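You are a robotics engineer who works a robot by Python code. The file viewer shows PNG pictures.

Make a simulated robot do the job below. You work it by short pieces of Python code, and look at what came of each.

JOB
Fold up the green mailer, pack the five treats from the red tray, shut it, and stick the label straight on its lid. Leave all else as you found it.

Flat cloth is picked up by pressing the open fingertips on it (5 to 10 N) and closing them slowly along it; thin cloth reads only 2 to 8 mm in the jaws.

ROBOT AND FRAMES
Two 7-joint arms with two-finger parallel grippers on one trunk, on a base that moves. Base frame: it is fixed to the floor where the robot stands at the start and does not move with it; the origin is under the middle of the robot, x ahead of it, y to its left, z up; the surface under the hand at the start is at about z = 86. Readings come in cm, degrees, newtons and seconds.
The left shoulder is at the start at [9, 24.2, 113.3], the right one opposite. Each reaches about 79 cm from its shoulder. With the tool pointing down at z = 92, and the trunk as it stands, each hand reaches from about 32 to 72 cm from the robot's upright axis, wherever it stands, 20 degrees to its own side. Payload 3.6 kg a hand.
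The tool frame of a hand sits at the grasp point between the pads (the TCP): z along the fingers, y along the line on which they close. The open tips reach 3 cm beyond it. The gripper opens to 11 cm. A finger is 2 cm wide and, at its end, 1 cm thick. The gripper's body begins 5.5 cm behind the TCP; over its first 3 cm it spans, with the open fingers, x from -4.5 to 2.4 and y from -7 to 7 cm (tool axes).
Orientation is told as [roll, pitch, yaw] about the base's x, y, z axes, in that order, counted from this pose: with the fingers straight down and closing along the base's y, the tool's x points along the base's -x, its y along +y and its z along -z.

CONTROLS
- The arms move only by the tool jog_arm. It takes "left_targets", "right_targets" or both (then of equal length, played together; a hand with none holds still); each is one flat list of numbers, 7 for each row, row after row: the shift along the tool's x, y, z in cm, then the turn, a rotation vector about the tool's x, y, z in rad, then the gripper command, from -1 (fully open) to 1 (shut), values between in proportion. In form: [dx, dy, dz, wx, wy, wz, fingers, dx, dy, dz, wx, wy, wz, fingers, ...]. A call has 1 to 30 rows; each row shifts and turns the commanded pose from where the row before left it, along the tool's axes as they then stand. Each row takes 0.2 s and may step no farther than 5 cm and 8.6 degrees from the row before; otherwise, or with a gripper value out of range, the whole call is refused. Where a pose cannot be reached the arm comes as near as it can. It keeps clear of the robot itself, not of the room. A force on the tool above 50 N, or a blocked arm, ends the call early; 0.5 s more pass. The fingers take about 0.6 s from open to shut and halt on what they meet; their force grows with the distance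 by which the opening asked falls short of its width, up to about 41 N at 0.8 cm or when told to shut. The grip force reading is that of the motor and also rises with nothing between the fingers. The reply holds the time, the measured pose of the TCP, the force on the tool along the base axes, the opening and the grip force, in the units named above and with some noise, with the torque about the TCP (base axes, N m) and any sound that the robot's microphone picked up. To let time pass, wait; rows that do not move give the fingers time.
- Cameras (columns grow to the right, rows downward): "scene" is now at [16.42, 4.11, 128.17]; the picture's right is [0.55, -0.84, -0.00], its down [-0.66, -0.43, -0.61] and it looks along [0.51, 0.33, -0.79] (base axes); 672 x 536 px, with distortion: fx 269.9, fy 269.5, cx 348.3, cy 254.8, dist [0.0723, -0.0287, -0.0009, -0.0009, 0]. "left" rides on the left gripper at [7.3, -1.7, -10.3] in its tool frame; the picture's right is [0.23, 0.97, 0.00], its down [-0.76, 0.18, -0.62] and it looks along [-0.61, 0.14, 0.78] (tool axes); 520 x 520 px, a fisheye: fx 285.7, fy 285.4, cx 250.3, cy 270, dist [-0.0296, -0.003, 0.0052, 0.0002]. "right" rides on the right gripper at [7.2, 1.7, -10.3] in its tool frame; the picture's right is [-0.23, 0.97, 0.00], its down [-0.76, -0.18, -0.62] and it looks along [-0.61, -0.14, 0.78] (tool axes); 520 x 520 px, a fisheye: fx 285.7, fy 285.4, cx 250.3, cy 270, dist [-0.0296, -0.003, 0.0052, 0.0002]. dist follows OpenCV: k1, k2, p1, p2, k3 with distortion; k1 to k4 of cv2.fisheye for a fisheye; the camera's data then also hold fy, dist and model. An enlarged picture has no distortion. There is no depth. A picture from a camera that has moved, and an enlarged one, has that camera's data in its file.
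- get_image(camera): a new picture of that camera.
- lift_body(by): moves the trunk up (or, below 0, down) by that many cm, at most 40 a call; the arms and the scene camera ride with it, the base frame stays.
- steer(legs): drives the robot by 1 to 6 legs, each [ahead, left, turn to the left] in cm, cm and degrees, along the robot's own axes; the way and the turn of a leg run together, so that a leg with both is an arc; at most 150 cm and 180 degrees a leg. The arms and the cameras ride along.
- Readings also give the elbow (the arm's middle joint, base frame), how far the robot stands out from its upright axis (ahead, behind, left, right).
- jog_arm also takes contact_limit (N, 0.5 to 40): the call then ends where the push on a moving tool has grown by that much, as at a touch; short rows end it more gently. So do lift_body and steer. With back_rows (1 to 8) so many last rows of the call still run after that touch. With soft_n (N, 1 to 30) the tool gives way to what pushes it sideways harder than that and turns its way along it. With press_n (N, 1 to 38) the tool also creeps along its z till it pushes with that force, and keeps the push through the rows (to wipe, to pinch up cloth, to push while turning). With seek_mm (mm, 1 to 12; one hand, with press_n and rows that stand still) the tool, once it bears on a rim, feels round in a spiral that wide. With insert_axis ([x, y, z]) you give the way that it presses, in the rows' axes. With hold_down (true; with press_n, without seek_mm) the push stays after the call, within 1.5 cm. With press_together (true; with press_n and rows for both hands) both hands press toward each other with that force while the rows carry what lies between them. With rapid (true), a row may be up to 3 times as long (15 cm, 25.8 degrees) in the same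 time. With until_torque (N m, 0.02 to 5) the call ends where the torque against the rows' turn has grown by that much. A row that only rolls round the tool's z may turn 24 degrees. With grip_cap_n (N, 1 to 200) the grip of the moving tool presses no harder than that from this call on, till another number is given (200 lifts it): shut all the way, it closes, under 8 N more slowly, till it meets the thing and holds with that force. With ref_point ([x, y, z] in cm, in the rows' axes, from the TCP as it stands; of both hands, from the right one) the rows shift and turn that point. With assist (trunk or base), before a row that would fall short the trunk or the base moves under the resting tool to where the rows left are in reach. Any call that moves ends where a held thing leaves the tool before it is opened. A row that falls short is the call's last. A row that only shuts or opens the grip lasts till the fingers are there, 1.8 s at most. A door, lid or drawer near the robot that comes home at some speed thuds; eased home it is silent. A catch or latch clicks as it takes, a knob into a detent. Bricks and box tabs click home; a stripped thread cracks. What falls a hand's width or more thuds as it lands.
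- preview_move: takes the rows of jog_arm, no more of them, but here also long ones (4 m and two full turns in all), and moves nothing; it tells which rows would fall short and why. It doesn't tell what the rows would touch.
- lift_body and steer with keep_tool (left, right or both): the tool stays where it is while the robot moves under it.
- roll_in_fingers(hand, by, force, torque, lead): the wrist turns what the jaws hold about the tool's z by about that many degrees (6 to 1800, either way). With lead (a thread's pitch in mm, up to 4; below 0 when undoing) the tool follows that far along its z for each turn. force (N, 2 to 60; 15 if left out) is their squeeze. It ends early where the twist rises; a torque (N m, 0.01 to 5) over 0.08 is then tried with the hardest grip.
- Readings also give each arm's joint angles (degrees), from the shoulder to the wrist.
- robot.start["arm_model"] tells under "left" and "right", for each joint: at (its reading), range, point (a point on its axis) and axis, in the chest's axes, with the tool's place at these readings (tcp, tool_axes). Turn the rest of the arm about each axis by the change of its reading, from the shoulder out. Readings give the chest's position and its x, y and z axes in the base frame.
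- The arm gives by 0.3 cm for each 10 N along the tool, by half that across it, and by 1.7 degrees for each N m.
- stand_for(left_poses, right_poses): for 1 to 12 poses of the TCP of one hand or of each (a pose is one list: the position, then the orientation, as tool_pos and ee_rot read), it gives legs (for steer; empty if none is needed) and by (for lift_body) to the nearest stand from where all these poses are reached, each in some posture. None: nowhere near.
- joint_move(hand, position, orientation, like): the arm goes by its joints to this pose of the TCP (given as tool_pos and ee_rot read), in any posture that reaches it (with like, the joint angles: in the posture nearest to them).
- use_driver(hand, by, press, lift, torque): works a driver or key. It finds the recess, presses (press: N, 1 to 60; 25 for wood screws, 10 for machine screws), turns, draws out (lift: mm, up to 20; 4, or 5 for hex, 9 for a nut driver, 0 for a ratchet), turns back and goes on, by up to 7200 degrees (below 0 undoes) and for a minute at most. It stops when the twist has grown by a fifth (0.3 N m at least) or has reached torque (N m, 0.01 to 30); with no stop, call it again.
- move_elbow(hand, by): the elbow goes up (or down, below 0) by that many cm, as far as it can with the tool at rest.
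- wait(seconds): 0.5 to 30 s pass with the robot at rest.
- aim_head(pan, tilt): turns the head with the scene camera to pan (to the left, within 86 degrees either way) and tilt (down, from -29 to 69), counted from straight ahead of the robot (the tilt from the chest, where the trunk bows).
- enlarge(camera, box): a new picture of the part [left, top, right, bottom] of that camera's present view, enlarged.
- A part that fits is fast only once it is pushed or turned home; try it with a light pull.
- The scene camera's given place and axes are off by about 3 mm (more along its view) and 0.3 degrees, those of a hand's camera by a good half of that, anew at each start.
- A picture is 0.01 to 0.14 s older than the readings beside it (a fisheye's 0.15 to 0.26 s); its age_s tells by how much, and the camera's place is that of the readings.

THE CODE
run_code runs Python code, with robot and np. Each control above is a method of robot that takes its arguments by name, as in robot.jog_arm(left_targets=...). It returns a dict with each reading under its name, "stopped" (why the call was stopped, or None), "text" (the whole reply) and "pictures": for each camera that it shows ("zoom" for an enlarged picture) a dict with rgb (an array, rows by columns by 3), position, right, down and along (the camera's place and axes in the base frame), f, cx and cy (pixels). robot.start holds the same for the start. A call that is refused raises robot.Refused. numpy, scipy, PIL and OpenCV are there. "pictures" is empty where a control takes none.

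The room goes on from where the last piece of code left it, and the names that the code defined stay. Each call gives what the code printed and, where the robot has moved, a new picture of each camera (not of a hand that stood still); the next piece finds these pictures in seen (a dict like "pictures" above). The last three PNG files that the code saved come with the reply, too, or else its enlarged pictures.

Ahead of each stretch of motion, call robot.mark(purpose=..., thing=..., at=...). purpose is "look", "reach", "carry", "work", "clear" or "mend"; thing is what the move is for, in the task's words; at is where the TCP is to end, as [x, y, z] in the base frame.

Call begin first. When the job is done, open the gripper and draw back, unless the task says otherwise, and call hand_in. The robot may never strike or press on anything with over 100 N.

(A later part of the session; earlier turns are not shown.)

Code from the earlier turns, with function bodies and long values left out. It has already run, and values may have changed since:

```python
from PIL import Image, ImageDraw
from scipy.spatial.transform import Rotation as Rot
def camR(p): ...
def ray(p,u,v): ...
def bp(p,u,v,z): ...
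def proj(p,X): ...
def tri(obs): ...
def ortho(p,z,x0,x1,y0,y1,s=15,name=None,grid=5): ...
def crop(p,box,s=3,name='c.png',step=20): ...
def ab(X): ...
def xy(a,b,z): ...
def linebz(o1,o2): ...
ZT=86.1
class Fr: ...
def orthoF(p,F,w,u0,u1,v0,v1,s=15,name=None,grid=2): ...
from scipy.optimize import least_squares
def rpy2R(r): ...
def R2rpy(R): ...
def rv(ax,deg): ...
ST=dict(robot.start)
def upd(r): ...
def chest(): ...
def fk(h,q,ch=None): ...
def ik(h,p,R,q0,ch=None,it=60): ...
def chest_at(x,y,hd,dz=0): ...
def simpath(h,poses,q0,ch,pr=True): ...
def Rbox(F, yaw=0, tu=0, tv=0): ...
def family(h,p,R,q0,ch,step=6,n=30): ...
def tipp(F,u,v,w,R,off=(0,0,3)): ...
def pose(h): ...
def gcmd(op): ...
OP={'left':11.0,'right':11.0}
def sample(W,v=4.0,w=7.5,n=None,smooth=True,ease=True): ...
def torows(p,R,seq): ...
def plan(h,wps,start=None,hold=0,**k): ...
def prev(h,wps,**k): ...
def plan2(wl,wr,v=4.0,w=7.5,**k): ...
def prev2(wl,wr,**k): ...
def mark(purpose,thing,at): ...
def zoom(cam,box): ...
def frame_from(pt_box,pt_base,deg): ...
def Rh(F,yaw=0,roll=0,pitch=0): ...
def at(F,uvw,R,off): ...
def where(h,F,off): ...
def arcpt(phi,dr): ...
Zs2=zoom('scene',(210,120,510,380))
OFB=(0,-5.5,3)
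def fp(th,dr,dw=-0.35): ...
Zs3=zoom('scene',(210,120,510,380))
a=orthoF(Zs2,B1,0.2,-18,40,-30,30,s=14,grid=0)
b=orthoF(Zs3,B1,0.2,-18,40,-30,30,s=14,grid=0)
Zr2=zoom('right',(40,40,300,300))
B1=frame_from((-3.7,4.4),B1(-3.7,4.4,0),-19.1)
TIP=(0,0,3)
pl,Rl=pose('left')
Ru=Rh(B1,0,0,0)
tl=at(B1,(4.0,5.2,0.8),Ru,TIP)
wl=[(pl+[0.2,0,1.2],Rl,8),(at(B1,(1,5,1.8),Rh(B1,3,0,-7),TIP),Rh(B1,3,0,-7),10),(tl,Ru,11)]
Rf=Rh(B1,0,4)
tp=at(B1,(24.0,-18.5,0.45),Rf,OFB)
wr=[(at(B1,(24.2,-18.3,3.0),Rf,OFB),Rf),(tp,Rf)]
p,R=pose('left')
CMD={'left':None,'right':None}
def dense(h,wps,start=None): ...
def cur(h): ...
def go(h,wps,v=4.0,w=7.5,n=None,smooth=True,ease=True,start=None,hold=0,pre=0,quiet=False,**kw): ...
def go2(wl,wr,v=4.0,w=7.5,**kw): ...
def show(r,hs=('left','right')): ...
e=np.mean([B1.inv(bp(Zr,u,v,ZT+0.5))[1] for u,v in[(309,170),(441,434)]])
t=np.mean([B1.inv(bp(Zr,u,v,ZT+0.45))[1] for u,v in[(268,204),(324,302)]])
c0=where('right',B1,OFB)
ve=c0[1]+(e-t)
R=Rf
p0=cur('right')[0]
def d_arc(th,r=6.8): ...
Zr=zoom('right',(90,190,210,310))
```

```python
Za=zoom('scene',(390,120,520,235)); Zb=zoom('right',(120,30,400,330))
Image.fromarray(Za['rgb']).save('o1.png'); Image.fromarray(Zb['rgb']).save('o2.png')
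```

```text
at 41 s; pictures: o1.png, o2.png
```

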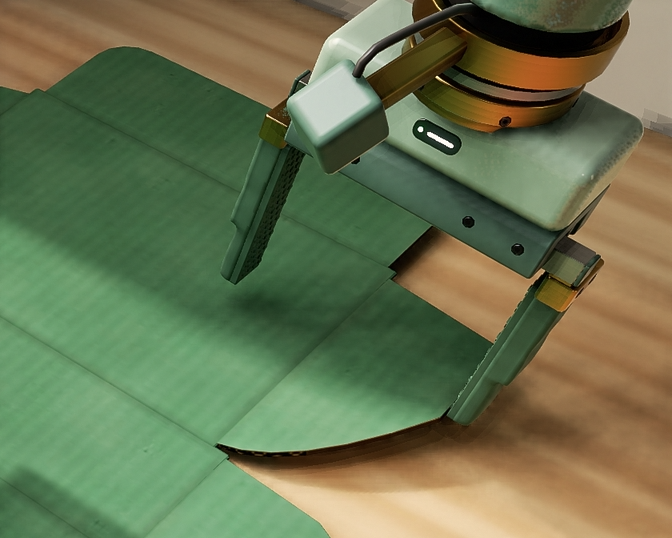

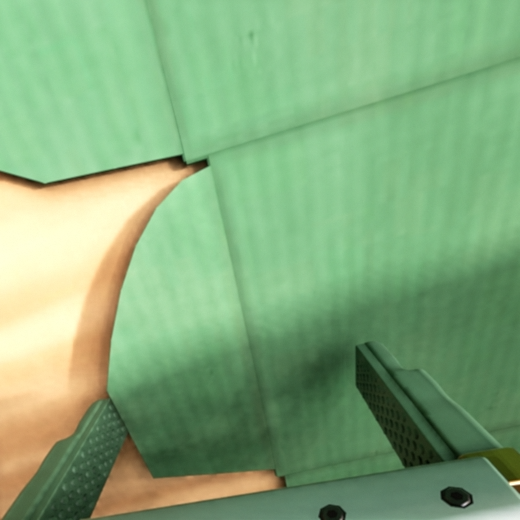

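```python
PAN={}
def addp(n,par,hp,ax,poly): PAN[n]=dict(par=par,hp=np.array(list(hp)+[0.2]),ax=np.array(ax,float),poly=np.array(poly,float))
addp('base',None,(0,0),(1,0,0),[(-7.9,-12.15),(7.9,-12.15),(7.9,12.15),(-7.9,12.15)])
addp('front','base',(-7.9,0),(0,1,0),[(-7.9,-11.95),(-15.6,-11.95),(-15.6,11.95),(-7.9,11.95)])
addp('back','base',(7.9,0),(0,-1,0),[(7.9,-11.95),(15.7,-11.95),(15.7,11.95),(7.9,11.95)])
addp('lid','back',(15.7,0),(0,-1,0),[(15.7,-11.2),(31,-11.2),(31,11.2),(15.7,11.2)])
addp('tuck','lid',(31,0),(0,-1,0),[(31,-10.7),(36,-10.7),(37.5,-10.1),(38.1,-8.6),(38.1,8.6),(37.5,10.1),(36,10.7),(31,10.7)])
for s,n in((1,'L'),(-1,'R')):
    addp('fear'+n,'front',(0,s*11.95),(s,0,0),[(-8.15,s*11.95),(-8.15,s*19.0),(-8.6,s*19.4),(-13.8,s*19.4),(-15.0,s*16.9),(-15.35,s*11.95)])
    addp('bear'+n,'back',(0,s*11.95),(s,0,0),[(8.15,s*11.95),(8.15,s*19.0),(8.6,s*19.4),(13.85,s*19.4),(15.1,s*16.9),(15.45,s*11.95)])
    addp('flap'+n,'lid',(0,s*11.2),(s,0,0),[(15.9,s*11.2),(16.3,s*12.8),(17.3,s*14.2),(18.6,s*15.5),(20.4,s*16.9),(22.3,s*18),(27.9,s*18),(30.3,s*11.2)])
    addp('out'+n,'base',(0,s*12.15),(s,0,0),[(-8,s*12.15),(-8,s*19.95),(8,s*19.95),(8,s*12.15)])
    addp('bri'+n,'out'+n,(0,s*19.95),(s,0,0),[(-7.6,s*19.95),(-7.6,s*20.6),(7.6,s*20.6),(7.6,s*19.95)])
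    addp('inn'+n,'bri'+n,(0,s*20.6),(s,0,0),[(-7.6,s*20.6),(-7.3,s*28.2),(7.3,s*28.2),(7.6,s*20.6)])
def PT(n,ang):
    P=PAN[n]
    if P['par'] is None: return np.eye(3),np.zeros(3)
    R,t=PT(P['par'],ang); Ri=rv(P['ax'],ang.get(n,0)); return R@Ri,R@(P['hp']-Ri@P['hp'])+t
def mp(n,uv,ang):
    R,t=PT(n,ang); uv=np.atleast_2d(np.array(uv,float)); X=np.c_[uv[:,:2],np.full(len(uv),0.2) if uv.shape[1]==2 else uv[:,2]]; return X@R.T+t
def overlay(p,Fm,ang,name='ov.png',s=1.0,only=None):
    I=Image.fromarray(p['rgb']); I=I.resize((int(I.width*s),int(I.height*s)),Image.BICUBIC); d=ImageDraw.Draw(I,'RGBA')
    for n,P in PAN.items():
        if only and n not in only: continue
        X=Fm(mp(n,P['poly'],ang)); X=np.vstack([X,X[:1]]); X=np.vstack([np.linspace(a,b,8) for a,b in zip(X,X[1:])])
        uv=(proj(p,X)+0.5)*s; d.line([tuple(x) for x in uv],fill=(255,0,255,170),width=1)
    I.save(name)
def fit(obs,Fm,ang,free,frame=False):
    x0=[ang.get(k,0) for k in free]+([Fm.o[0],Fm.o[1],Fm.deg] if frame else [])
    def unp(x):
        a=dict(ang); a.update(dict(zip(free,x))); return (Fr(*x[-3:]) if frame else Fm),a
    def res(x):
        G,a=unp(x); out=[]
        for p,n,uv,px in obs:
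            X=G(mp(n,uv,a))[0]; d=ray(p,*px); D=X-np.array(p['position']); out+=list(D-d*(D@d))
        return out
    s=least_squares(res,x0); G,a=unp(s.x); print('fit',{k:round(a[k],1) for k in free},np.round(G.o,2),round(G.deg,2),'res',np.round(np.linalg.norm(s.fun.reshape(-1,3),axis=1),2)); return G,a
ANG={}
obs=[(Zb,'back',(15.7,-11.95),(187,163)),(Zb,'lid',(31,-11.2),(277,476)),(Zb,'flapR',(27.9,-18),(152,478)),(Zb,'flapR',(22.3,-18),(107,387)),(Zb,'bearR',(15.1,-16.9),(45,182)),
     (Za,'back',(15.7,-11.95),(228,457)),(Za,'lid',(31,-11.2),(396,273)),(Za,'lid',(31,11.2),(37,89)),(Za,'flapR',(22.3,-18),(446,412))]
G,a=fit(obs,B1,ANG,['back','lid','flapR'],True)
overlay(Za,G,a,'o1.png'); overlay(Zb,G,a,'o2.png')
```

```text
fit {'back': np.float64(3.4), 'lid': np.float64(-1.7), 'flapR': np.float64(14.2)} [46.6  23.67 86.1 ] -18.89 res [0.12 0.11 0.17 0.11 0.09 0.09 0.16 0.01 0.15]
at 41 s; pictures: o1.png, o2.png
```

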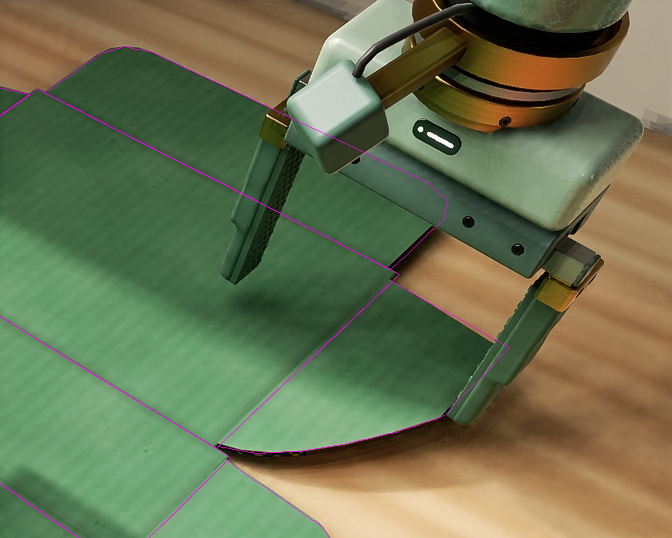

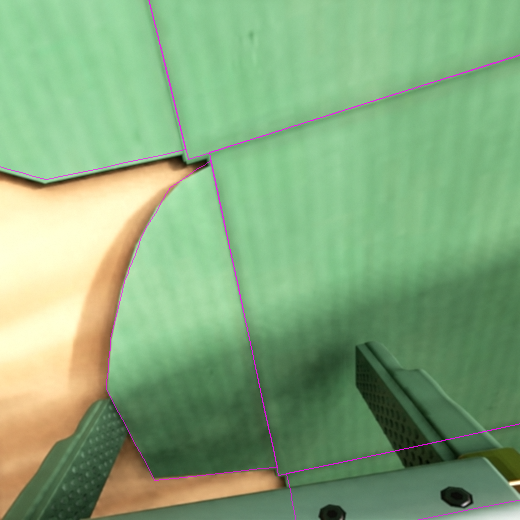

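```python
B1=Fr(46.6,23.6,-19.0)
def about(Fm,hp,ax,deg,P):
    Rr=Fm.R@rv(ax,deg)@Fm.R.T; c=Fm(np.array(hp,float)); return (c+Rr@(P[0]-c),Rr@P[1])
R35=Rh(B1,0,35); R65=Rh(B1,0,65); R75=Rh(B1,0,75)
wps=[(at(B1,(24,-16.5,4.4),Rf,OFB),Rf),(at(B1,(24,-15.9,3.9),R35,OFB),R35),(at(B1,(24,-14.2,2.6),R65,OFB),R65)]
Pg=(at(B1,(24.3,-14,1.0),R75,TIP),R75)
wps+=[about(B1,(7.9,0,0.2),(0,-1,0),ph,Pg) for ph in(25,45,70,90,115)]
def prevl(h,wps):
    p,R=cur(h); rows=torows(p,R,[(w[0],w[1],OP[h]) for w in wps]); print(robot.preview_move(**{h+'_targets':rows})['text'])
prevl('right',wps)
simpath('right',[w[:2] for w in wps],ST['right_joint angles'],chest());
```

```text
right hand would fall short: row 7, 8 (row 7: joint 5, 7 at its end (1 is at the shoulder); short by 3.0 cm and 10.0 degrees; the last pose is in reach with the trunk moved by 5.0 cm; with assist the robot looks for a place from which the rows are in reach)
right err 0.0 max 0.0 [ 107.   24. -102.   64. -110.   96. -131.] elbow [ 51.  -8. 116.] wrist [ 63.  18. 113.]
right err 0.0 max 0.0 [  95.   47.  -85.   90. -106.   66. -118.] elbow [ 51. -20. 111.] wrist [ 61.   7. 111.]
right err 0.0 max 0.0 [  72.   58.  -69.   98.  -85.   30. -129.] elbow [ 48. -27. 105.] wrist [ 61.  -1. 103.]
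right err 0.0 max 0.0 [  62.   63.  -67.  107.  -90.    8. -139.] elbow [ 46. -31. 104.] wrist [56. -4. 99.]
right err 0.0 max 0.0 [  46.   61.  -45.  121. -145.   22. -115.] elbow [ 44. -31. 101.] wrist [ 51.  -3. 102.]
right err 0.0 max 0.0 [  27.   45.  -24.  135. -163.   42. -147.] elbow [ 39. -29.  92.] wrist [ 44.  -3. 104.]
right err 2.0 max 2.0 [  19.   39.  -21.  141. -163.   39. -171.] elbow [ 36. -28.  89.] wrist [ 40.  -3. 103.]
right err 7.3 max 7.3 [  22.   54.  -35.  140. -163.   14. -171.] elbow [ 39. -32.  94.] wrist [ 40.  -4. 100.]
at 41 s; pictures: scene
```

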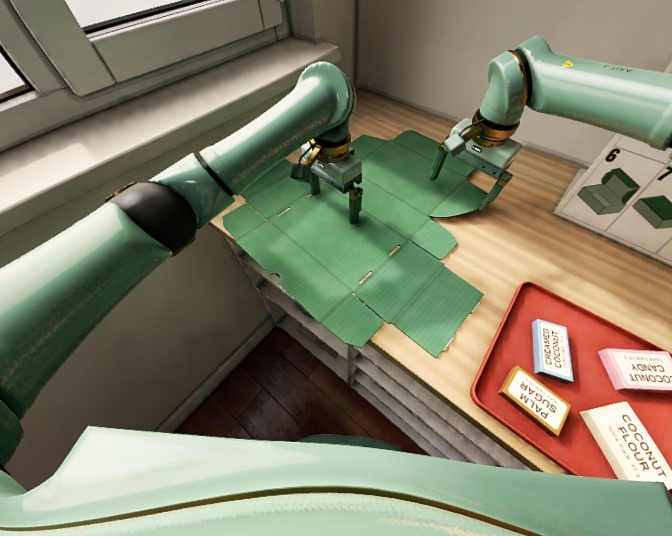

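```python
p0,R=cur('right')
wps=[(p0+d_arc(th)-d_arc(15),R) for th in(22,29,36)]
mark('work','side flap of the lid',wps[-1][0])
r=go('right',wps,v=0.4,press_n=3,insert_axis=list(R.T@B1.R[:,1]))
c=where('right',B1,OFB); print(c)
Zb=zoom('right',(90,190,210,310))
```

```text
t 43.5 stopped: None
  right [65.66, 4.88, 93.56] [3.9, 0.0, -18.9] F [0.3, -0.2, -0.7] T [0.0, -0.01, -0.01] op 11.0 gf 0.1 
     q [106.4, 24.8, -101.7, 64.6, -109.6, 95.3, -131.1] elb [ 51.  -8. 115.]
  * left_still pressing with 25
   rows 9 miss [-0.03 -0.03  0.02] 0.2 deg
[ 24.13 -16.78   4.09]
at 44 s; pictures: scene, right, 076_zoom.png
```

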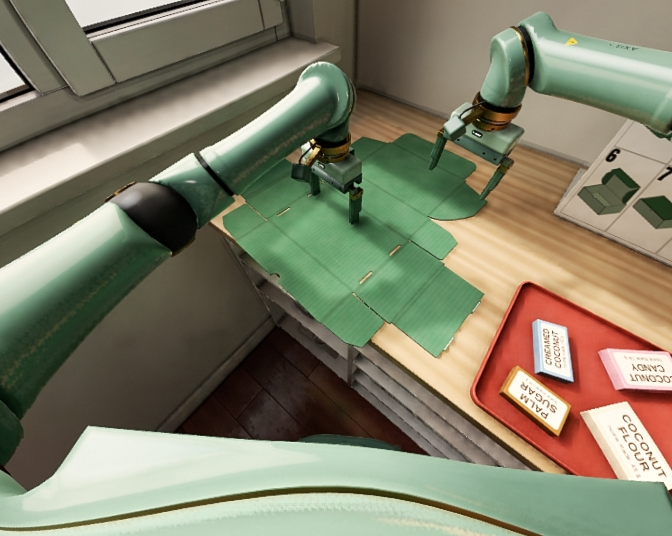

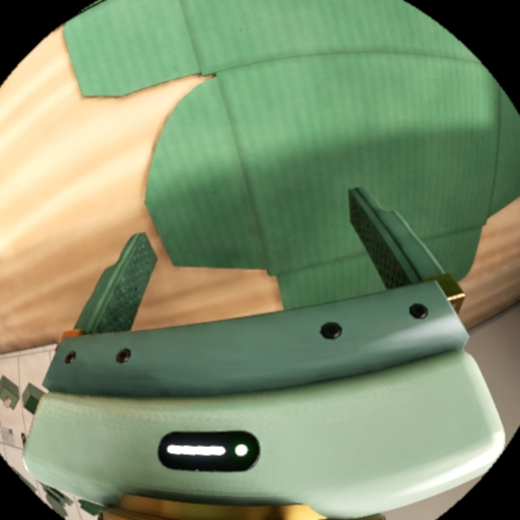

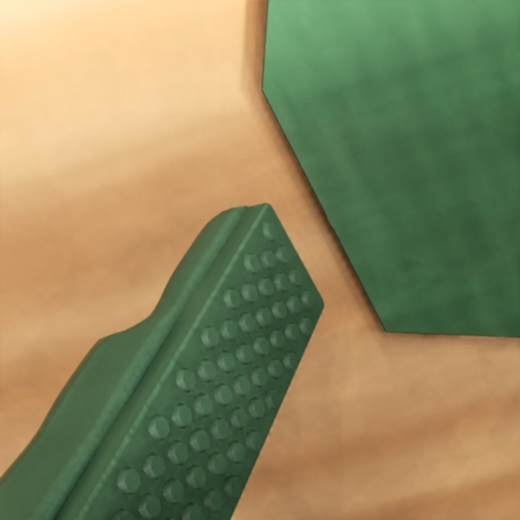

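```python
print(r['text'])
Za=zoom('scene',(390,120,520,235)); Zb=zoom('right',(120,30,400,330))
Image.fromarray(Za['rgb']).save('o1.png'); Image.fromarray(Zb['rgb']).save('o2.png')
```

```text
clock: 43.5
left_tool_pos: [52.5, 27.05, 89.33]
left_ee_rot: [0.0, -0.4, -19.6]
left_force: [-1.1, 1.1, 24.6]
left_still pressing with: 25
left_wrist_torque: [-0.13, 0.14, 0.07]
left_opening: 10.83
left_grip_force: 0.0
left_joint angles: [77.3, 9.6, -57.7, 69.9, 106.2, -133.3, 58.4]
left_elbow: [26.44, 38.43, 102.18]
right_tool_pos: [65.66, 4.88, 93.56]
right_ee_rot: [3.9, 0.0, -18.9]
right_force: [0.3, -0.2, -0.7]
right_wrist_torque: [0.0, -0.01, -0.01]
right_opening: 11.0
right_grip_force: 0.1
right_joint angles: [106.4, 24.8, -101.7, 64.6, -109.6, 95.3, -131.1]
right_elbow: [47.96, -19.33, 115.38]
right joints allow a turn about the tool's z of: [320.0, -40.0]
trunk travel left (down, up): [-25.0, 51.3]
robot x, y, heading: [-0.0, -0.19, 19.9]
stands out: [68.6, 30.1, 34.7, 41.9]
chest position: [6.45, 2.52, 113.74]
chest axes: [[0.9208, 0.3378, -0.1948], [-0.3444, 0.9388, 0.0], [0.1829, 0.0671, 0.9808]]
head pan, tilt: [4.9, 54.9]
at 44 s; pictures: o1.png, o2.png
```

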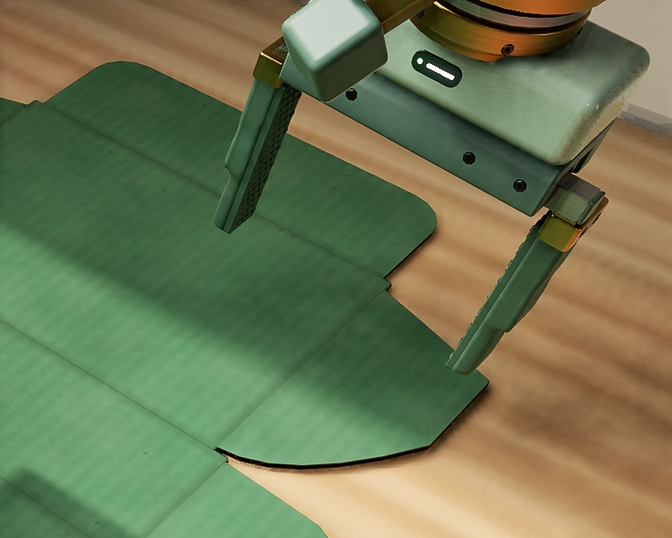

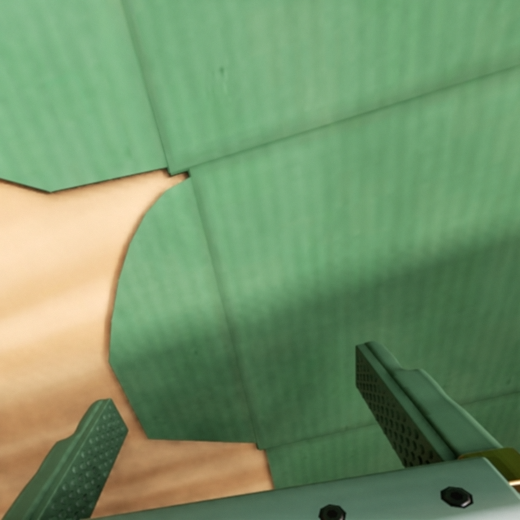

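```python
Zr=zoom('right',(90,150,210,270))
ve=-17.88
R=Rf
mark('mend','side flap of the lid',at(B1,(24,ve,1.9),Rh(B1,0,38),OFB))
r=go('right',[(at(B1,(24.2,-18.4,2.5),R,OFB),R),(at(B1,(24.2,-18.5,0.4),R,OFB),R),(at(B1,(24.2,-18.35,0.06),R,OFB),R),(at(B1,(24.2,ve-0.15,0.03),R,OFB),R)],v=0.6,hold=1)
print(where('right',B1,OFB))
Zr=zoom('right',(90,190,210,310))
```

```text
t 46.0 stopped: None
  right [65.31, 3.57, 89.58] [3.9, -0.1, -19.3] F [0.0, 0.9, 0.5] T [0.06, -0.01, -0.03] op 11.0 gf 0.0 
     q [102.3, 27.1, -102.0, 67.3, -110.8, 90.6, -127.9] elb [ 51.  -9. 114.]
  * left_still pressing with 25
   rows 12 miss [-0.03 -0.09  0.07] 0.2 deg
[ 24.19 -18.13   0.11]
at 46 s; pictures: scene, right, 080_zoom.png, 082_zoom.png
```

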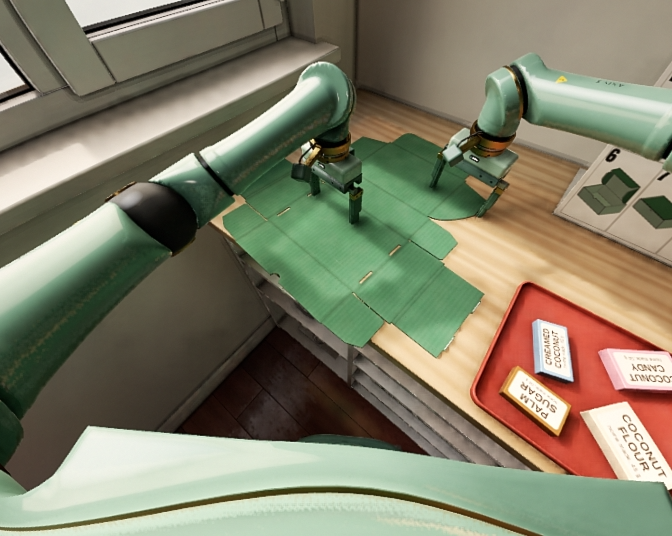

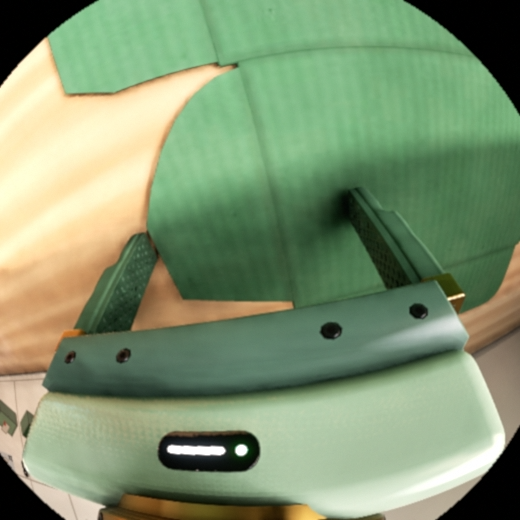

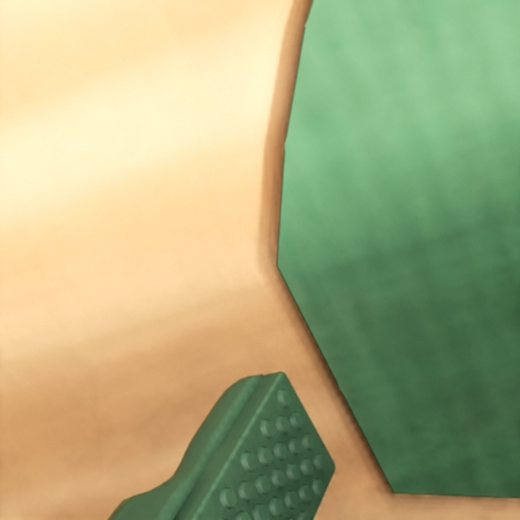

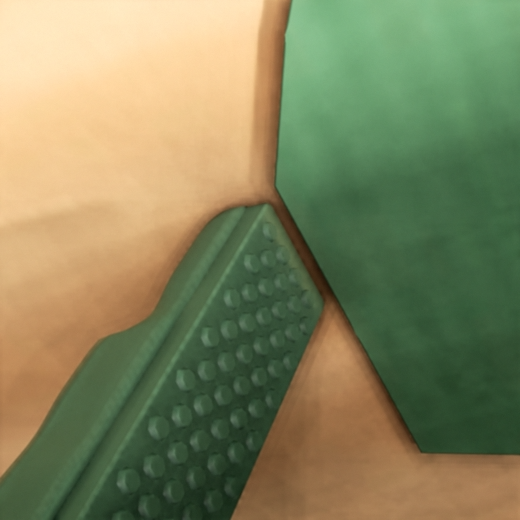

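```python
def run(h,seq,**kw):
    p,R=cur(h); seq=[(np.array(s[0]),s[1],s[2] if len(s)>2 else OP[h]) for s in seq]
    rows=torows(p,R,seq); assert len(seq)<=30,len(seq)
    r=upd(robot.jog_arm(**{h+'_targets':rows},**kw)); OP[h]=seq[-1][2]; miss=pose(h)[0]-seq[-1][0]
    CMD[h]=None if (r['stopped'] or 'press_n' in kw or 'soft_n' in kw or np.linalg.norm(miss)>1.0) else seq[-1][:2]
    show(r,(h,)); print('   miss',np.round(miss,2)); return r
def PB(v,w,t,u=24.2,Fm=None): R=Rh(Fm or B1,0,t); return (at(Fm or B1,(u,v,w),R,OFB),R)
v0=ve+0.15
seq=[PB(ve-0.05,-0.1,4),PB(v0,-0.1,4)]+[PB(v0,-0.1,4)]*4
for w_,t in [(0.05,4),(0.25,5),(0.45,7),(0.65,10),(0.85,13),(1.05,17),(1.25,21),(1.4,25),(1.55,29),(1.68,33),(1.8,37),(1.9,41),(1.95,45)]:
    seq.append(PB(v0+w_**2/13.6,w_,t))
seq+=[seq[-1]]*2
mark('work','side flap of the lid',seq[-1][0])
r=run('right',seq,press_n=4.5,insert_axis=list(Rf.T@B1.R[:,1]))
print(where('right',B1,OFB))
Zr=zoom('right',(90,170,230,310))
```

```text
t 50.5 stopped: None
  right [64.56, 1.39, 94.31] [45.2, 0.1, -19.0] F [-1.8, -2.7, -1.7] T [-0.13, 0.1, 0.01] op 11.0 gf 0.0 
     q [87.0, 54.3, -80.3, 95.6, -101.8, 52.1, -118.2] elb [ 50. -24. 109.]
  * left_mean force [0.18, 3.23, 25.4]
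  * left_still pressing with 25
  * right_mean force [-1.5, -2.53, -0.89]
   miss [0.18 0.5  0.25]
[ 24.2  -16.9    2.19]
at 51 s; pictures: scene, right, 085_zoom.png
```

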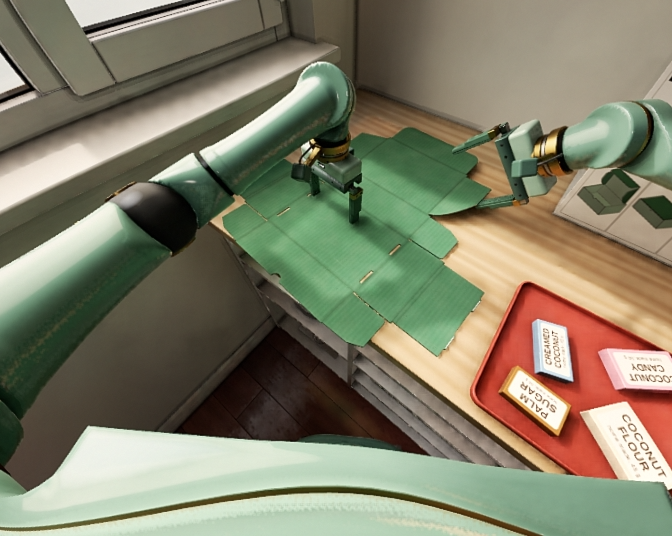

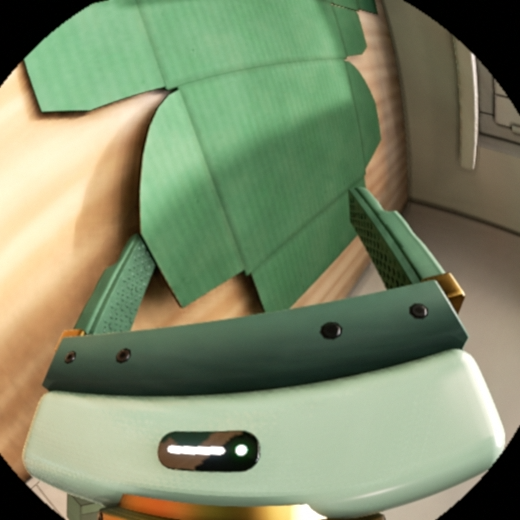

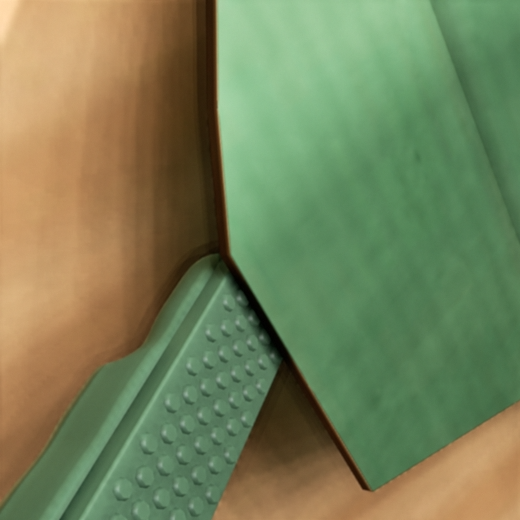

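```python
from scipy.ndimage import map_coordinates, gaussian_filter
def efit(pics,Fm,ang,edges,free=(),frame=True,rng=(14,7,4)):
    # edges: (panel,uv0,uv1) outer edges
    pts=[(n,np.array(a)+(np.array(b)-np.array(a))*s,np.array(b,float)-np.array(a)) for n,a,b in edges for s in np.linspace(0.08,0.92,max(3,int(np.linalg.norm(np.array(b)-np.array(a))/0.8)))]
    x=np.array([ang.get(k,0) for k in free]+([Fm.o[0],Fm.o[1],Fm.deg] if frame else []),float)
    def unp(x):
        a=dict(ang); a.update(dict(zip(free,x))); return (Fr(*x[-3:]) if frame else Fm),a
    def P3(x,d=0):
        G,a=unp(x); T={n:PT(n,a) for n in set(q[0] for q in pts)}
        return G(np.array([T[n][0]@np.r_[uv+d*t/np.linalg.norm(t),0.2]+T[n][1] for n,uv,t in pts]))
    gs=[gaussian_filter((p['rgb'][...,1].astype(float)-p['rgb'][...,0])/(p['rgb'].astype(float).sum(2)+30),0.8) for p in pics]
    for k in rng:
        data=[]
        for p,g in zip(pics,gs):
            U=proj(p,P3(x)); T=proj(p,P3(x,0.1))-U; N=np.c_[-T[:,1],T[:,0]]; N/=np.linalg.norm(N,axis=1)[:,None]
            s=np.arange(-k,k+.01,0.5); Q=U[:,None]+N[:,None]*s[None,:,None]
            val=map_coordinates(g,[Q[...,1],Q[...,0]],order=1,mode='nearest'); gr=np.abs(np.gradient(val,axis=1)); j=gr.argmax(1)
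            ok=(gr.max(1)>0.006)&(U[:,0]>k)&(U[:,1]>k)&(U[:,0]<g.shape[1]-k)&(U[:,1]<g.shape[0]-k)
            data.append((p,Q[np.arange(len(j)),j],N,ok))
        f=lambda x:np.concatenate([((proj(p,P3(x))-Q)*N).sum(1)[ok] for p,Q,N,ok in data])
        s=least_squares(f,x,loss='cauchy',f_scale=1.0); x=s.x
    G,a=unp(x); print('efit',{k:round(float(a[k]),1) for k in free},np.round(G.o[:2],2),round(G.deg,2),'n',len(s.fun),'med px %.2f'%np.median(np.abs(s.fun))); return G,a
EFLAT=[('front',(-15.6,-11.9),(-15.6,-1.3)),('front',(-15.6,1.3),(-15.6,11.9)),('fearR',(-8.6,-19.4),(-13.8,-19.4)),('fearR',(-13.8,-19.4),(-15,-16.9)),('fearL',(-8.6,19.4),(-13.8,19.4)),
       ('innR',(-7.6,-20.6),(-7.3,-28.2)),('innR',(7.6,-20.6),(7.3,-28.2)),('innR',(-2.2,-28.2),(2.2,-28.2))]
Zs4=zoom('scene',(210,120,510,380))
G0,_=efit([Zs3],B1,{},EFLAT); G1,_=efit([Zs4],B1,{},EFLAT)
c=where('right',B1,OFB)
wps=[PB(c[1]+0.25,2.2,57),PB(c[1]+0.7,2.2,67),PB(-14.6,2.3,70),PB(-12.9,2.7,70)]
prevl('right',wps)
mark('work','back wall and lid of the green mailer',wps[-1][0])
r=go('right',wps,v=0.8,w=5,hold=2)
print(where('right',B1,OFB))
```

```text
efit {} [46.92 23.72] -18.83 n 64 med px 0.04
efit {} [47.01 23.71] -18.3 n 64 med px 0.06
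every row is in reach
t 53.3 stopped: None
  right [64.97, 2.8, 94.98] [69.8, -0.3, -19.1] F [-1.3, -2.2, -1.2] T [-0.04, 0.01, 0.04] op 11.0 gf 0.1 
     q [68.3, 56.1, -66.2, 96.4, -78.6, 25.9, -135.6] elb [ 48. -27. 104.]
  * left_mean force [0.11, 2.95, 25.74]
  * left_still pressing with 25
  * right_mean force [-0.86, -1.47, -1.65]
   rows 13 miss [-0.01  0.16 -0.01] 0.4 deg
[ 24.18 -12.77   2.68]
at 53 s; pictures: scene, right, 087_zoom.png
```

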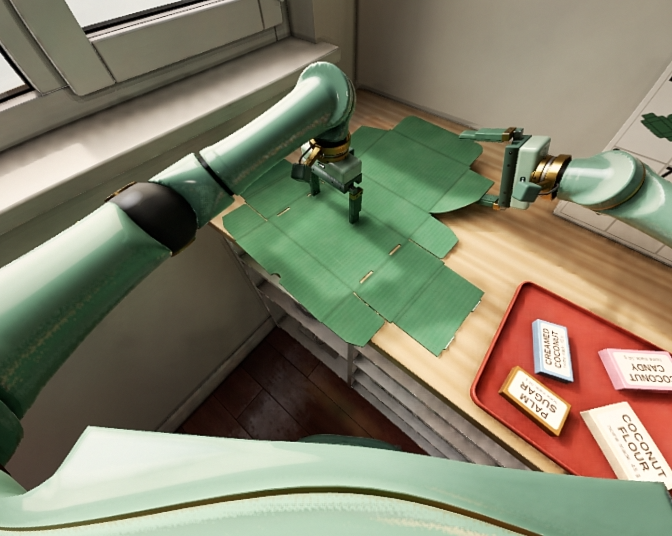

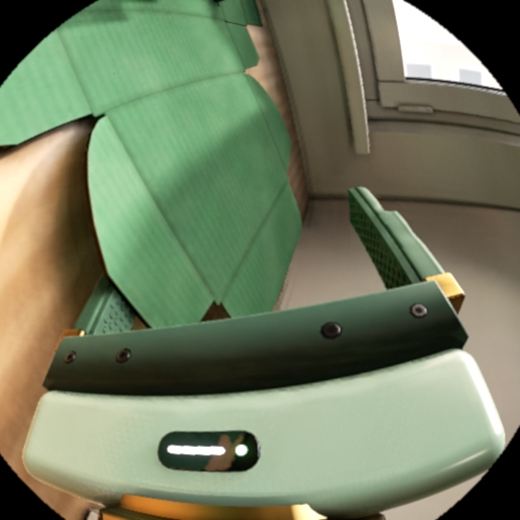

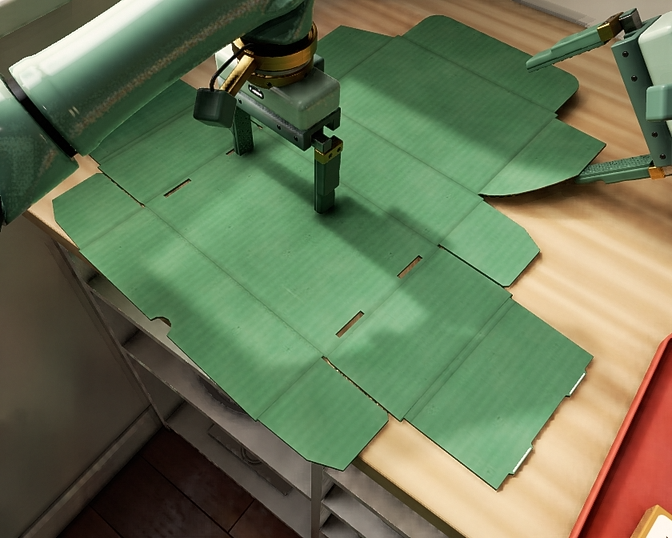

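```python
B1=Fr(46.75,23.65,-18.3)
def PL(phi,gam,rho,uvw,op=11):
    R=Rh(B1,gam,rho); P=about(B1,(7.9,0,0.2),(0,-1,0),phi,(at(B1,uvw,R,(0,-op/2,3)),R)); return (P[0],P[1],op)
wa=[PL(20,5,72,(23.8,-12.8,0.4)),PL(35,12,75,(23.5,-12.7,0.3),10),PL(50,22,78,(23.5,-12.7,0.3),8.5),PL(65,30,82,(23.5,-12.7,0.2),7)]
wb=[PL(85,38,88,(23.8,-12.9,0.1),5),PL(105,40,92,(23.8,-12.9,0),4),PL(125,40,95,(23.8,-12.9,0),4)]
prevl('right',wa+wb)
simpath('right',[w[:2] for w in wa+wb],ST['right_joint angles'],chest());
```

```text
right hand would fall short: row 7 (row 7: joint 4 at its end (1 is at the shoulder); short by 4.6 cm and 14.0 degrees; the last pose is in reach with the trunk moved by 5.0 cm; with assist the robot looks for a place from which the rows are in reach)
right err 0.0 max 0.0 [  72.   59.  -70.  105.  -92.   21. -136.] elbow [ 48. -28. 105.] wrist [ 57.  -0. 104.]
right err 0.0 max 0.0 [  76.   61.  -72.  112.  -98.   23. -143.] elbow [ 48. -29. 107.] wrist [ 55.  -0. 106.]
right err 0.0 max 0.0 [  83.   62.  -74.  117. -101.   32. -156.] elbow [ 49. -28. 109.] wrist [ 53.   0. 110.]
right err 0.0 max 0.0 [  89.   61.  -77.  122. -109.   42. -161.] elbow [ 49. -28. 110.] wrist [ 50.   1. 113.]
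right err 0.0 max 0.0 [  98.   57.  -81.  131. -124.   56. -162.] elbow [ 50. -26. 113.] wrist [ 45.   3. 116.]
right err 0.0 max 0.0 [ 104.   49.  -89.  142. -150.   73. -155.] elbow [ 51. -21. 114.] wrist [ 37.   4. 115.]
right err 2.7 max 2.7 [ 140.   17. -126.  143. -163.   70. -119.] elbow [ 45.  -8. 131.] wrist [ 29.   8. 112.]
at 53 s; pictures: scene
```

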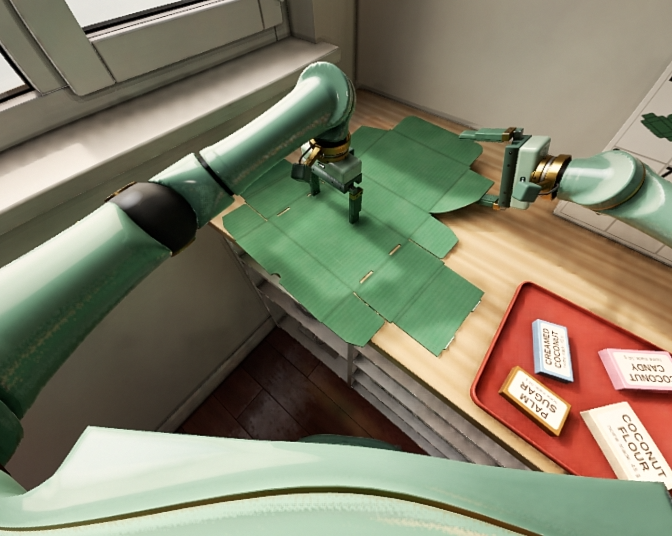

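```python
mark('work','back wall and lid of the green mailer',wa[-1][0])
r=go('right',wa,v=2,w=6,hold=3)
Za=zoom('scene',(260,20,540,300))
```

```text
t 57.0 stopped: None
  right [53.1, 6.11, 103.28] [34.8, -52.0, 35.2] F [0.8, 0.2, -0.9] T [-0.01, 0.03, -0.03] op 6.96 gf 1.0 
     q [90.4, 60.5, -78.2, 122.4, -110.5, 41.1, -158.7] elb [ 49. -27. 111.]
  * left_mean force [-0.59, 3.28, 26.15]
  * left_still pressing with 25
  * right_mean force [1.29, -0.83, -0.57]
   rows 17 miss [0.1  0.17 0.07] 0.6 deg
at 57 s; pictures: scene, right, 094_zoom.png
```

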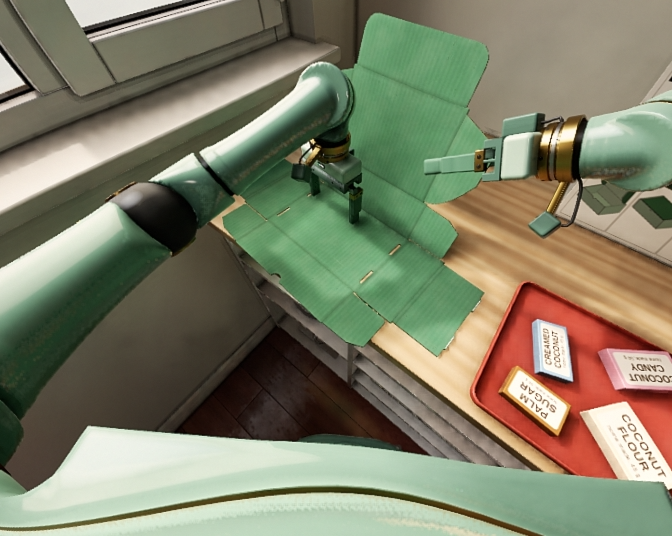

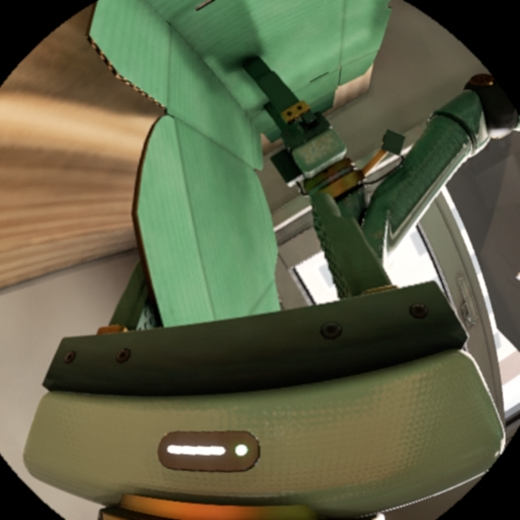

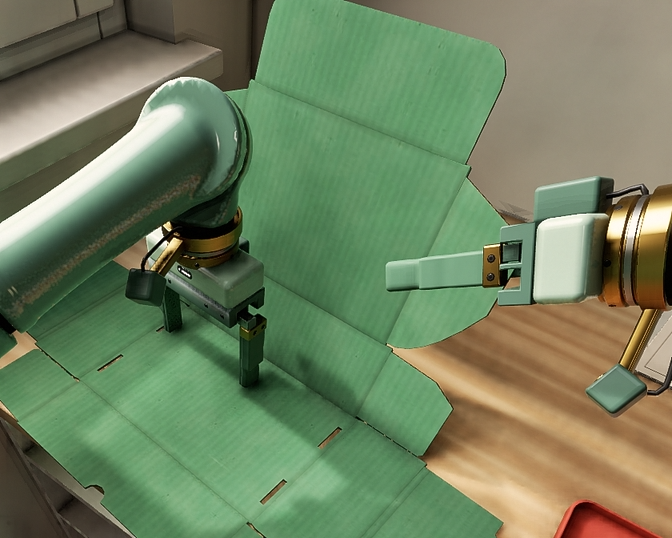

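```python
Zs5=zoom('scene',(210,120,510,380)); G1,_=efit([Zs5],B1,{},EFLAT)
obs=[(Za,'back',(15.7,-11.95),(393,352)),(Za,'lid',(31,-11.2),(470,166)),(Za,'lid',(31,11.2),(249,80)),(Za,'bearR',(13.85,-19.4),(453,408)),(Za,'bearR',(8.6,-19.4),(427,451)),(Za,'tuck',(37.5,-10.1),(503,52))]
G,a=fit(obs,G1,{'back':60},['back','lid','tuck','bearR'])
overlay(Za,G,a,'o1.png')
```

```text
efit {} [47.01 23.71] -18.31 n 64 med px 0.48
fit {'back': np.float64(66.1), 'lid': np.float64(1.7), 'tuck': np.float64(7.1), 'bearR': np.float64(-5.0)} [47.01 23.71 86.1 ] -18.31 res [0.38 0.1  0.16 0.18 0.14 0.14]
at 57 s; pictures: o1.png
```

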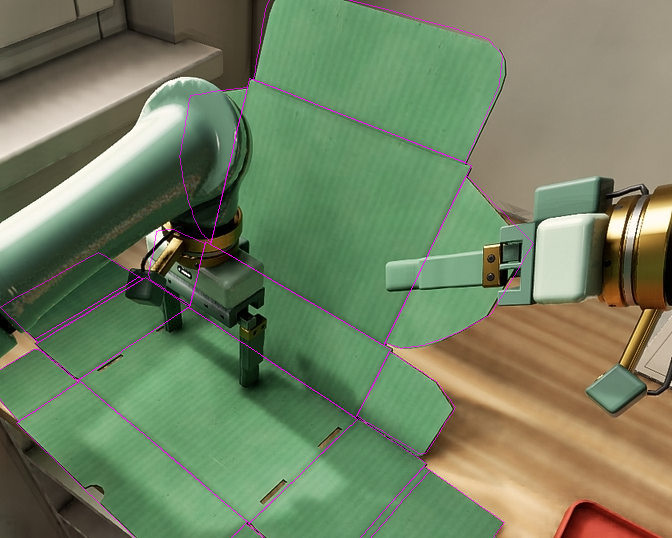

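```python
P=pose('left'); piv=B1.inv(P[0]+P[1]@np.array([1,0,3.]))
wl=[about(B1,piv,(0,-1,0),d,P) for d in(10,20,30,40)]
print(wl[-1][1][:,2]@B1.R)
prevl('left',wl)
wb=[PL(85,36,92,(23.8,-12.7,0.1),6),PL(100,38,104,(23.8,-12.5,0),5.5),PL(114,38,114,(23.8,-12.4,0),5.5)]
prevl('right',wb)
```

```text
[ 0.65 -0.   -0.76]
every row is in reach
every row is in reach
at 57 s; pictures: scene
```

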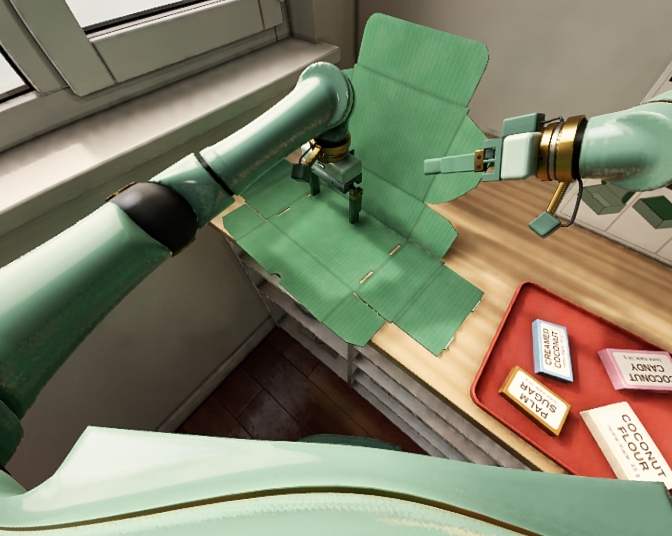

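```python
mark('work','green mailer',wl[-1][0])
Rmid=about(B1,piv,(0,-1,0),32,P)[1]
r=go('left',wl,v=2,w=5.5,press_n=18,hold_down=True,insert_axis=list(Rmid.T@np.array([0,0,-1.])))
print(where('left',B1,(1,0,3)),piv)
```

```text
t 59.4 stopped: None
  left [50.36, 27.64, 89.2] [0.3, -41.1, -19.2] F [1.0, 2.2, 16.9] T [-0.42, -0.08, 0.05] op 10.82 gf 0.0 
     q [51.1, 26.2, -42.4, 107.4, 67.5, -90.5, 38.6] elb [ 5. 46. 92.]
  * left_still pressing with 18
   rows 10 miss [-0.06 -0.07 -0.04] 0.9 deg
[3.39 4.92 0.18] [3.39 5.02 0.2 ]
at 59 s; pictures: scene, left
```

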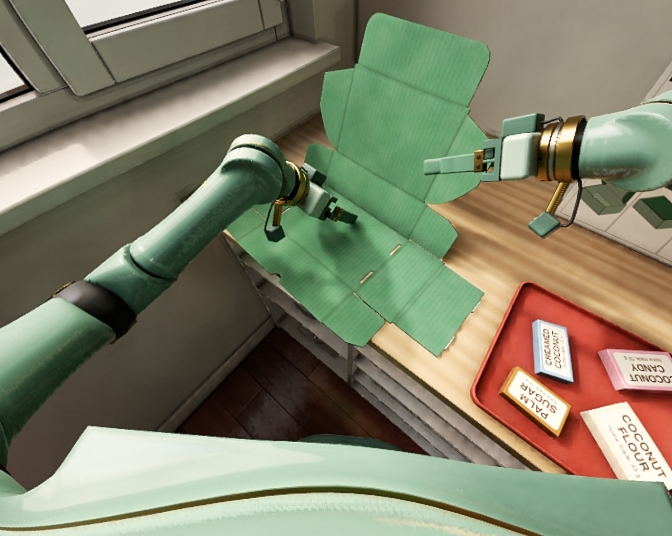

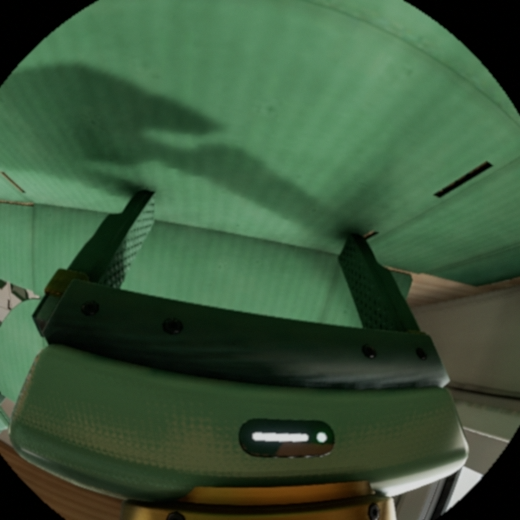

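```python
mark('work','back wall and lid of the green mailer',wb[-1][0])
r=go('right',wb,v=2,w=6,hold=3)
Za=zoom('scene',(180,0,520,340))
```

```text
t 62.4 stopped: None
  right [41.46, 9.5, 102.43] [-12.2, -45.8, 99.4] F [0.4, -1.5, 0.5] T [-0.01, -0.03, -0.04] op 5.56 gf 0.6 
     q [108.0, 50.2, -92.0, 136.6, -123.1, 55.0, -172.8] elb [ 51. -22. 116.]
  * left_mean force [2.4, 2.88, 18.61]
  * left_still pressing with 18
  * right_mean force [0.89, -0.61, 0.45]
   rows 12 miss [ 0.06  0.34 -0.12] 0.3 deg
at 62 s; pictures: scene, right, 103_zoom.png
```

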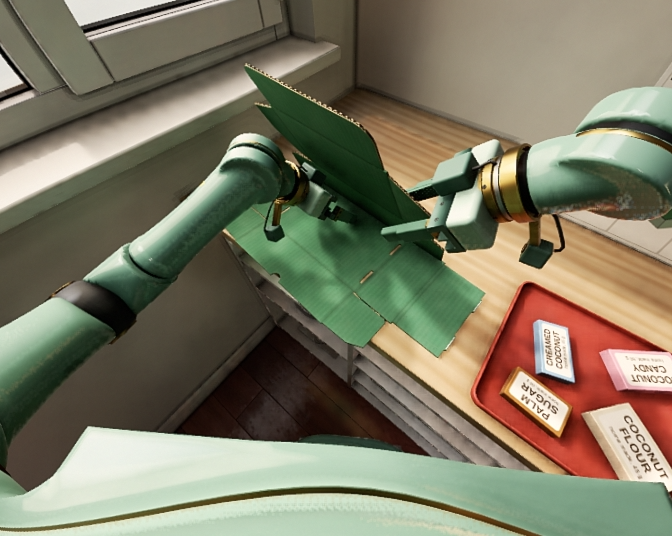

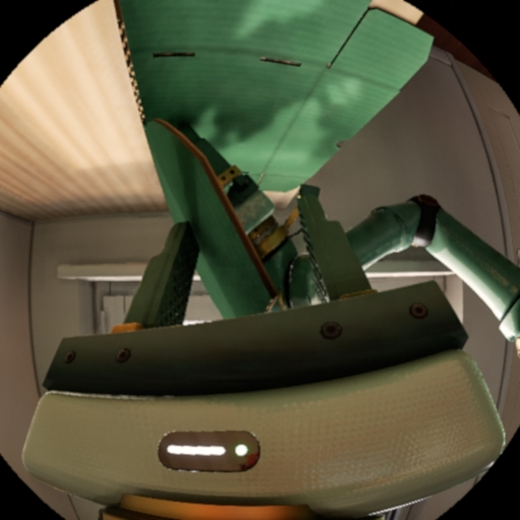

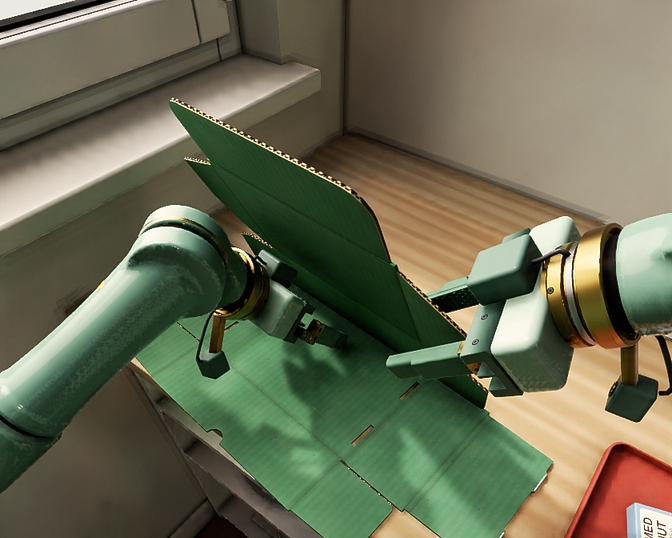

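```python
wc=[PL(100,38,104,(23.8,-12.7,0),6.5),PL(80,36,92,(23.8,-13,0),8)]
mark('work','back wall and lid of the green mailer',wc[-1][0])
r=go('right',wc,v=2,w=6,hold=1)
Za=zoom('scene',(210,0,530,320))
```

```text
t 64.6 stopped: None
  right [48.91, 6.78, 104.31] [18.4, -52.9, 58.2] F [1.0, -0.2, -0.6] T [0.01, 0.01, 0.0] op 8.04 gf 0.3 
     q [101.3, 59.5, -85.2, 127.9, -109.1, 45.9, -166.3] elb [ 50. -27. 114.]
  * left_still pressing with 18
   rows 8 miss [ 0.07  0.19 -0.11] 0.4 deg
at 65 s; pictures: scene, right, 106_zoom.png
```

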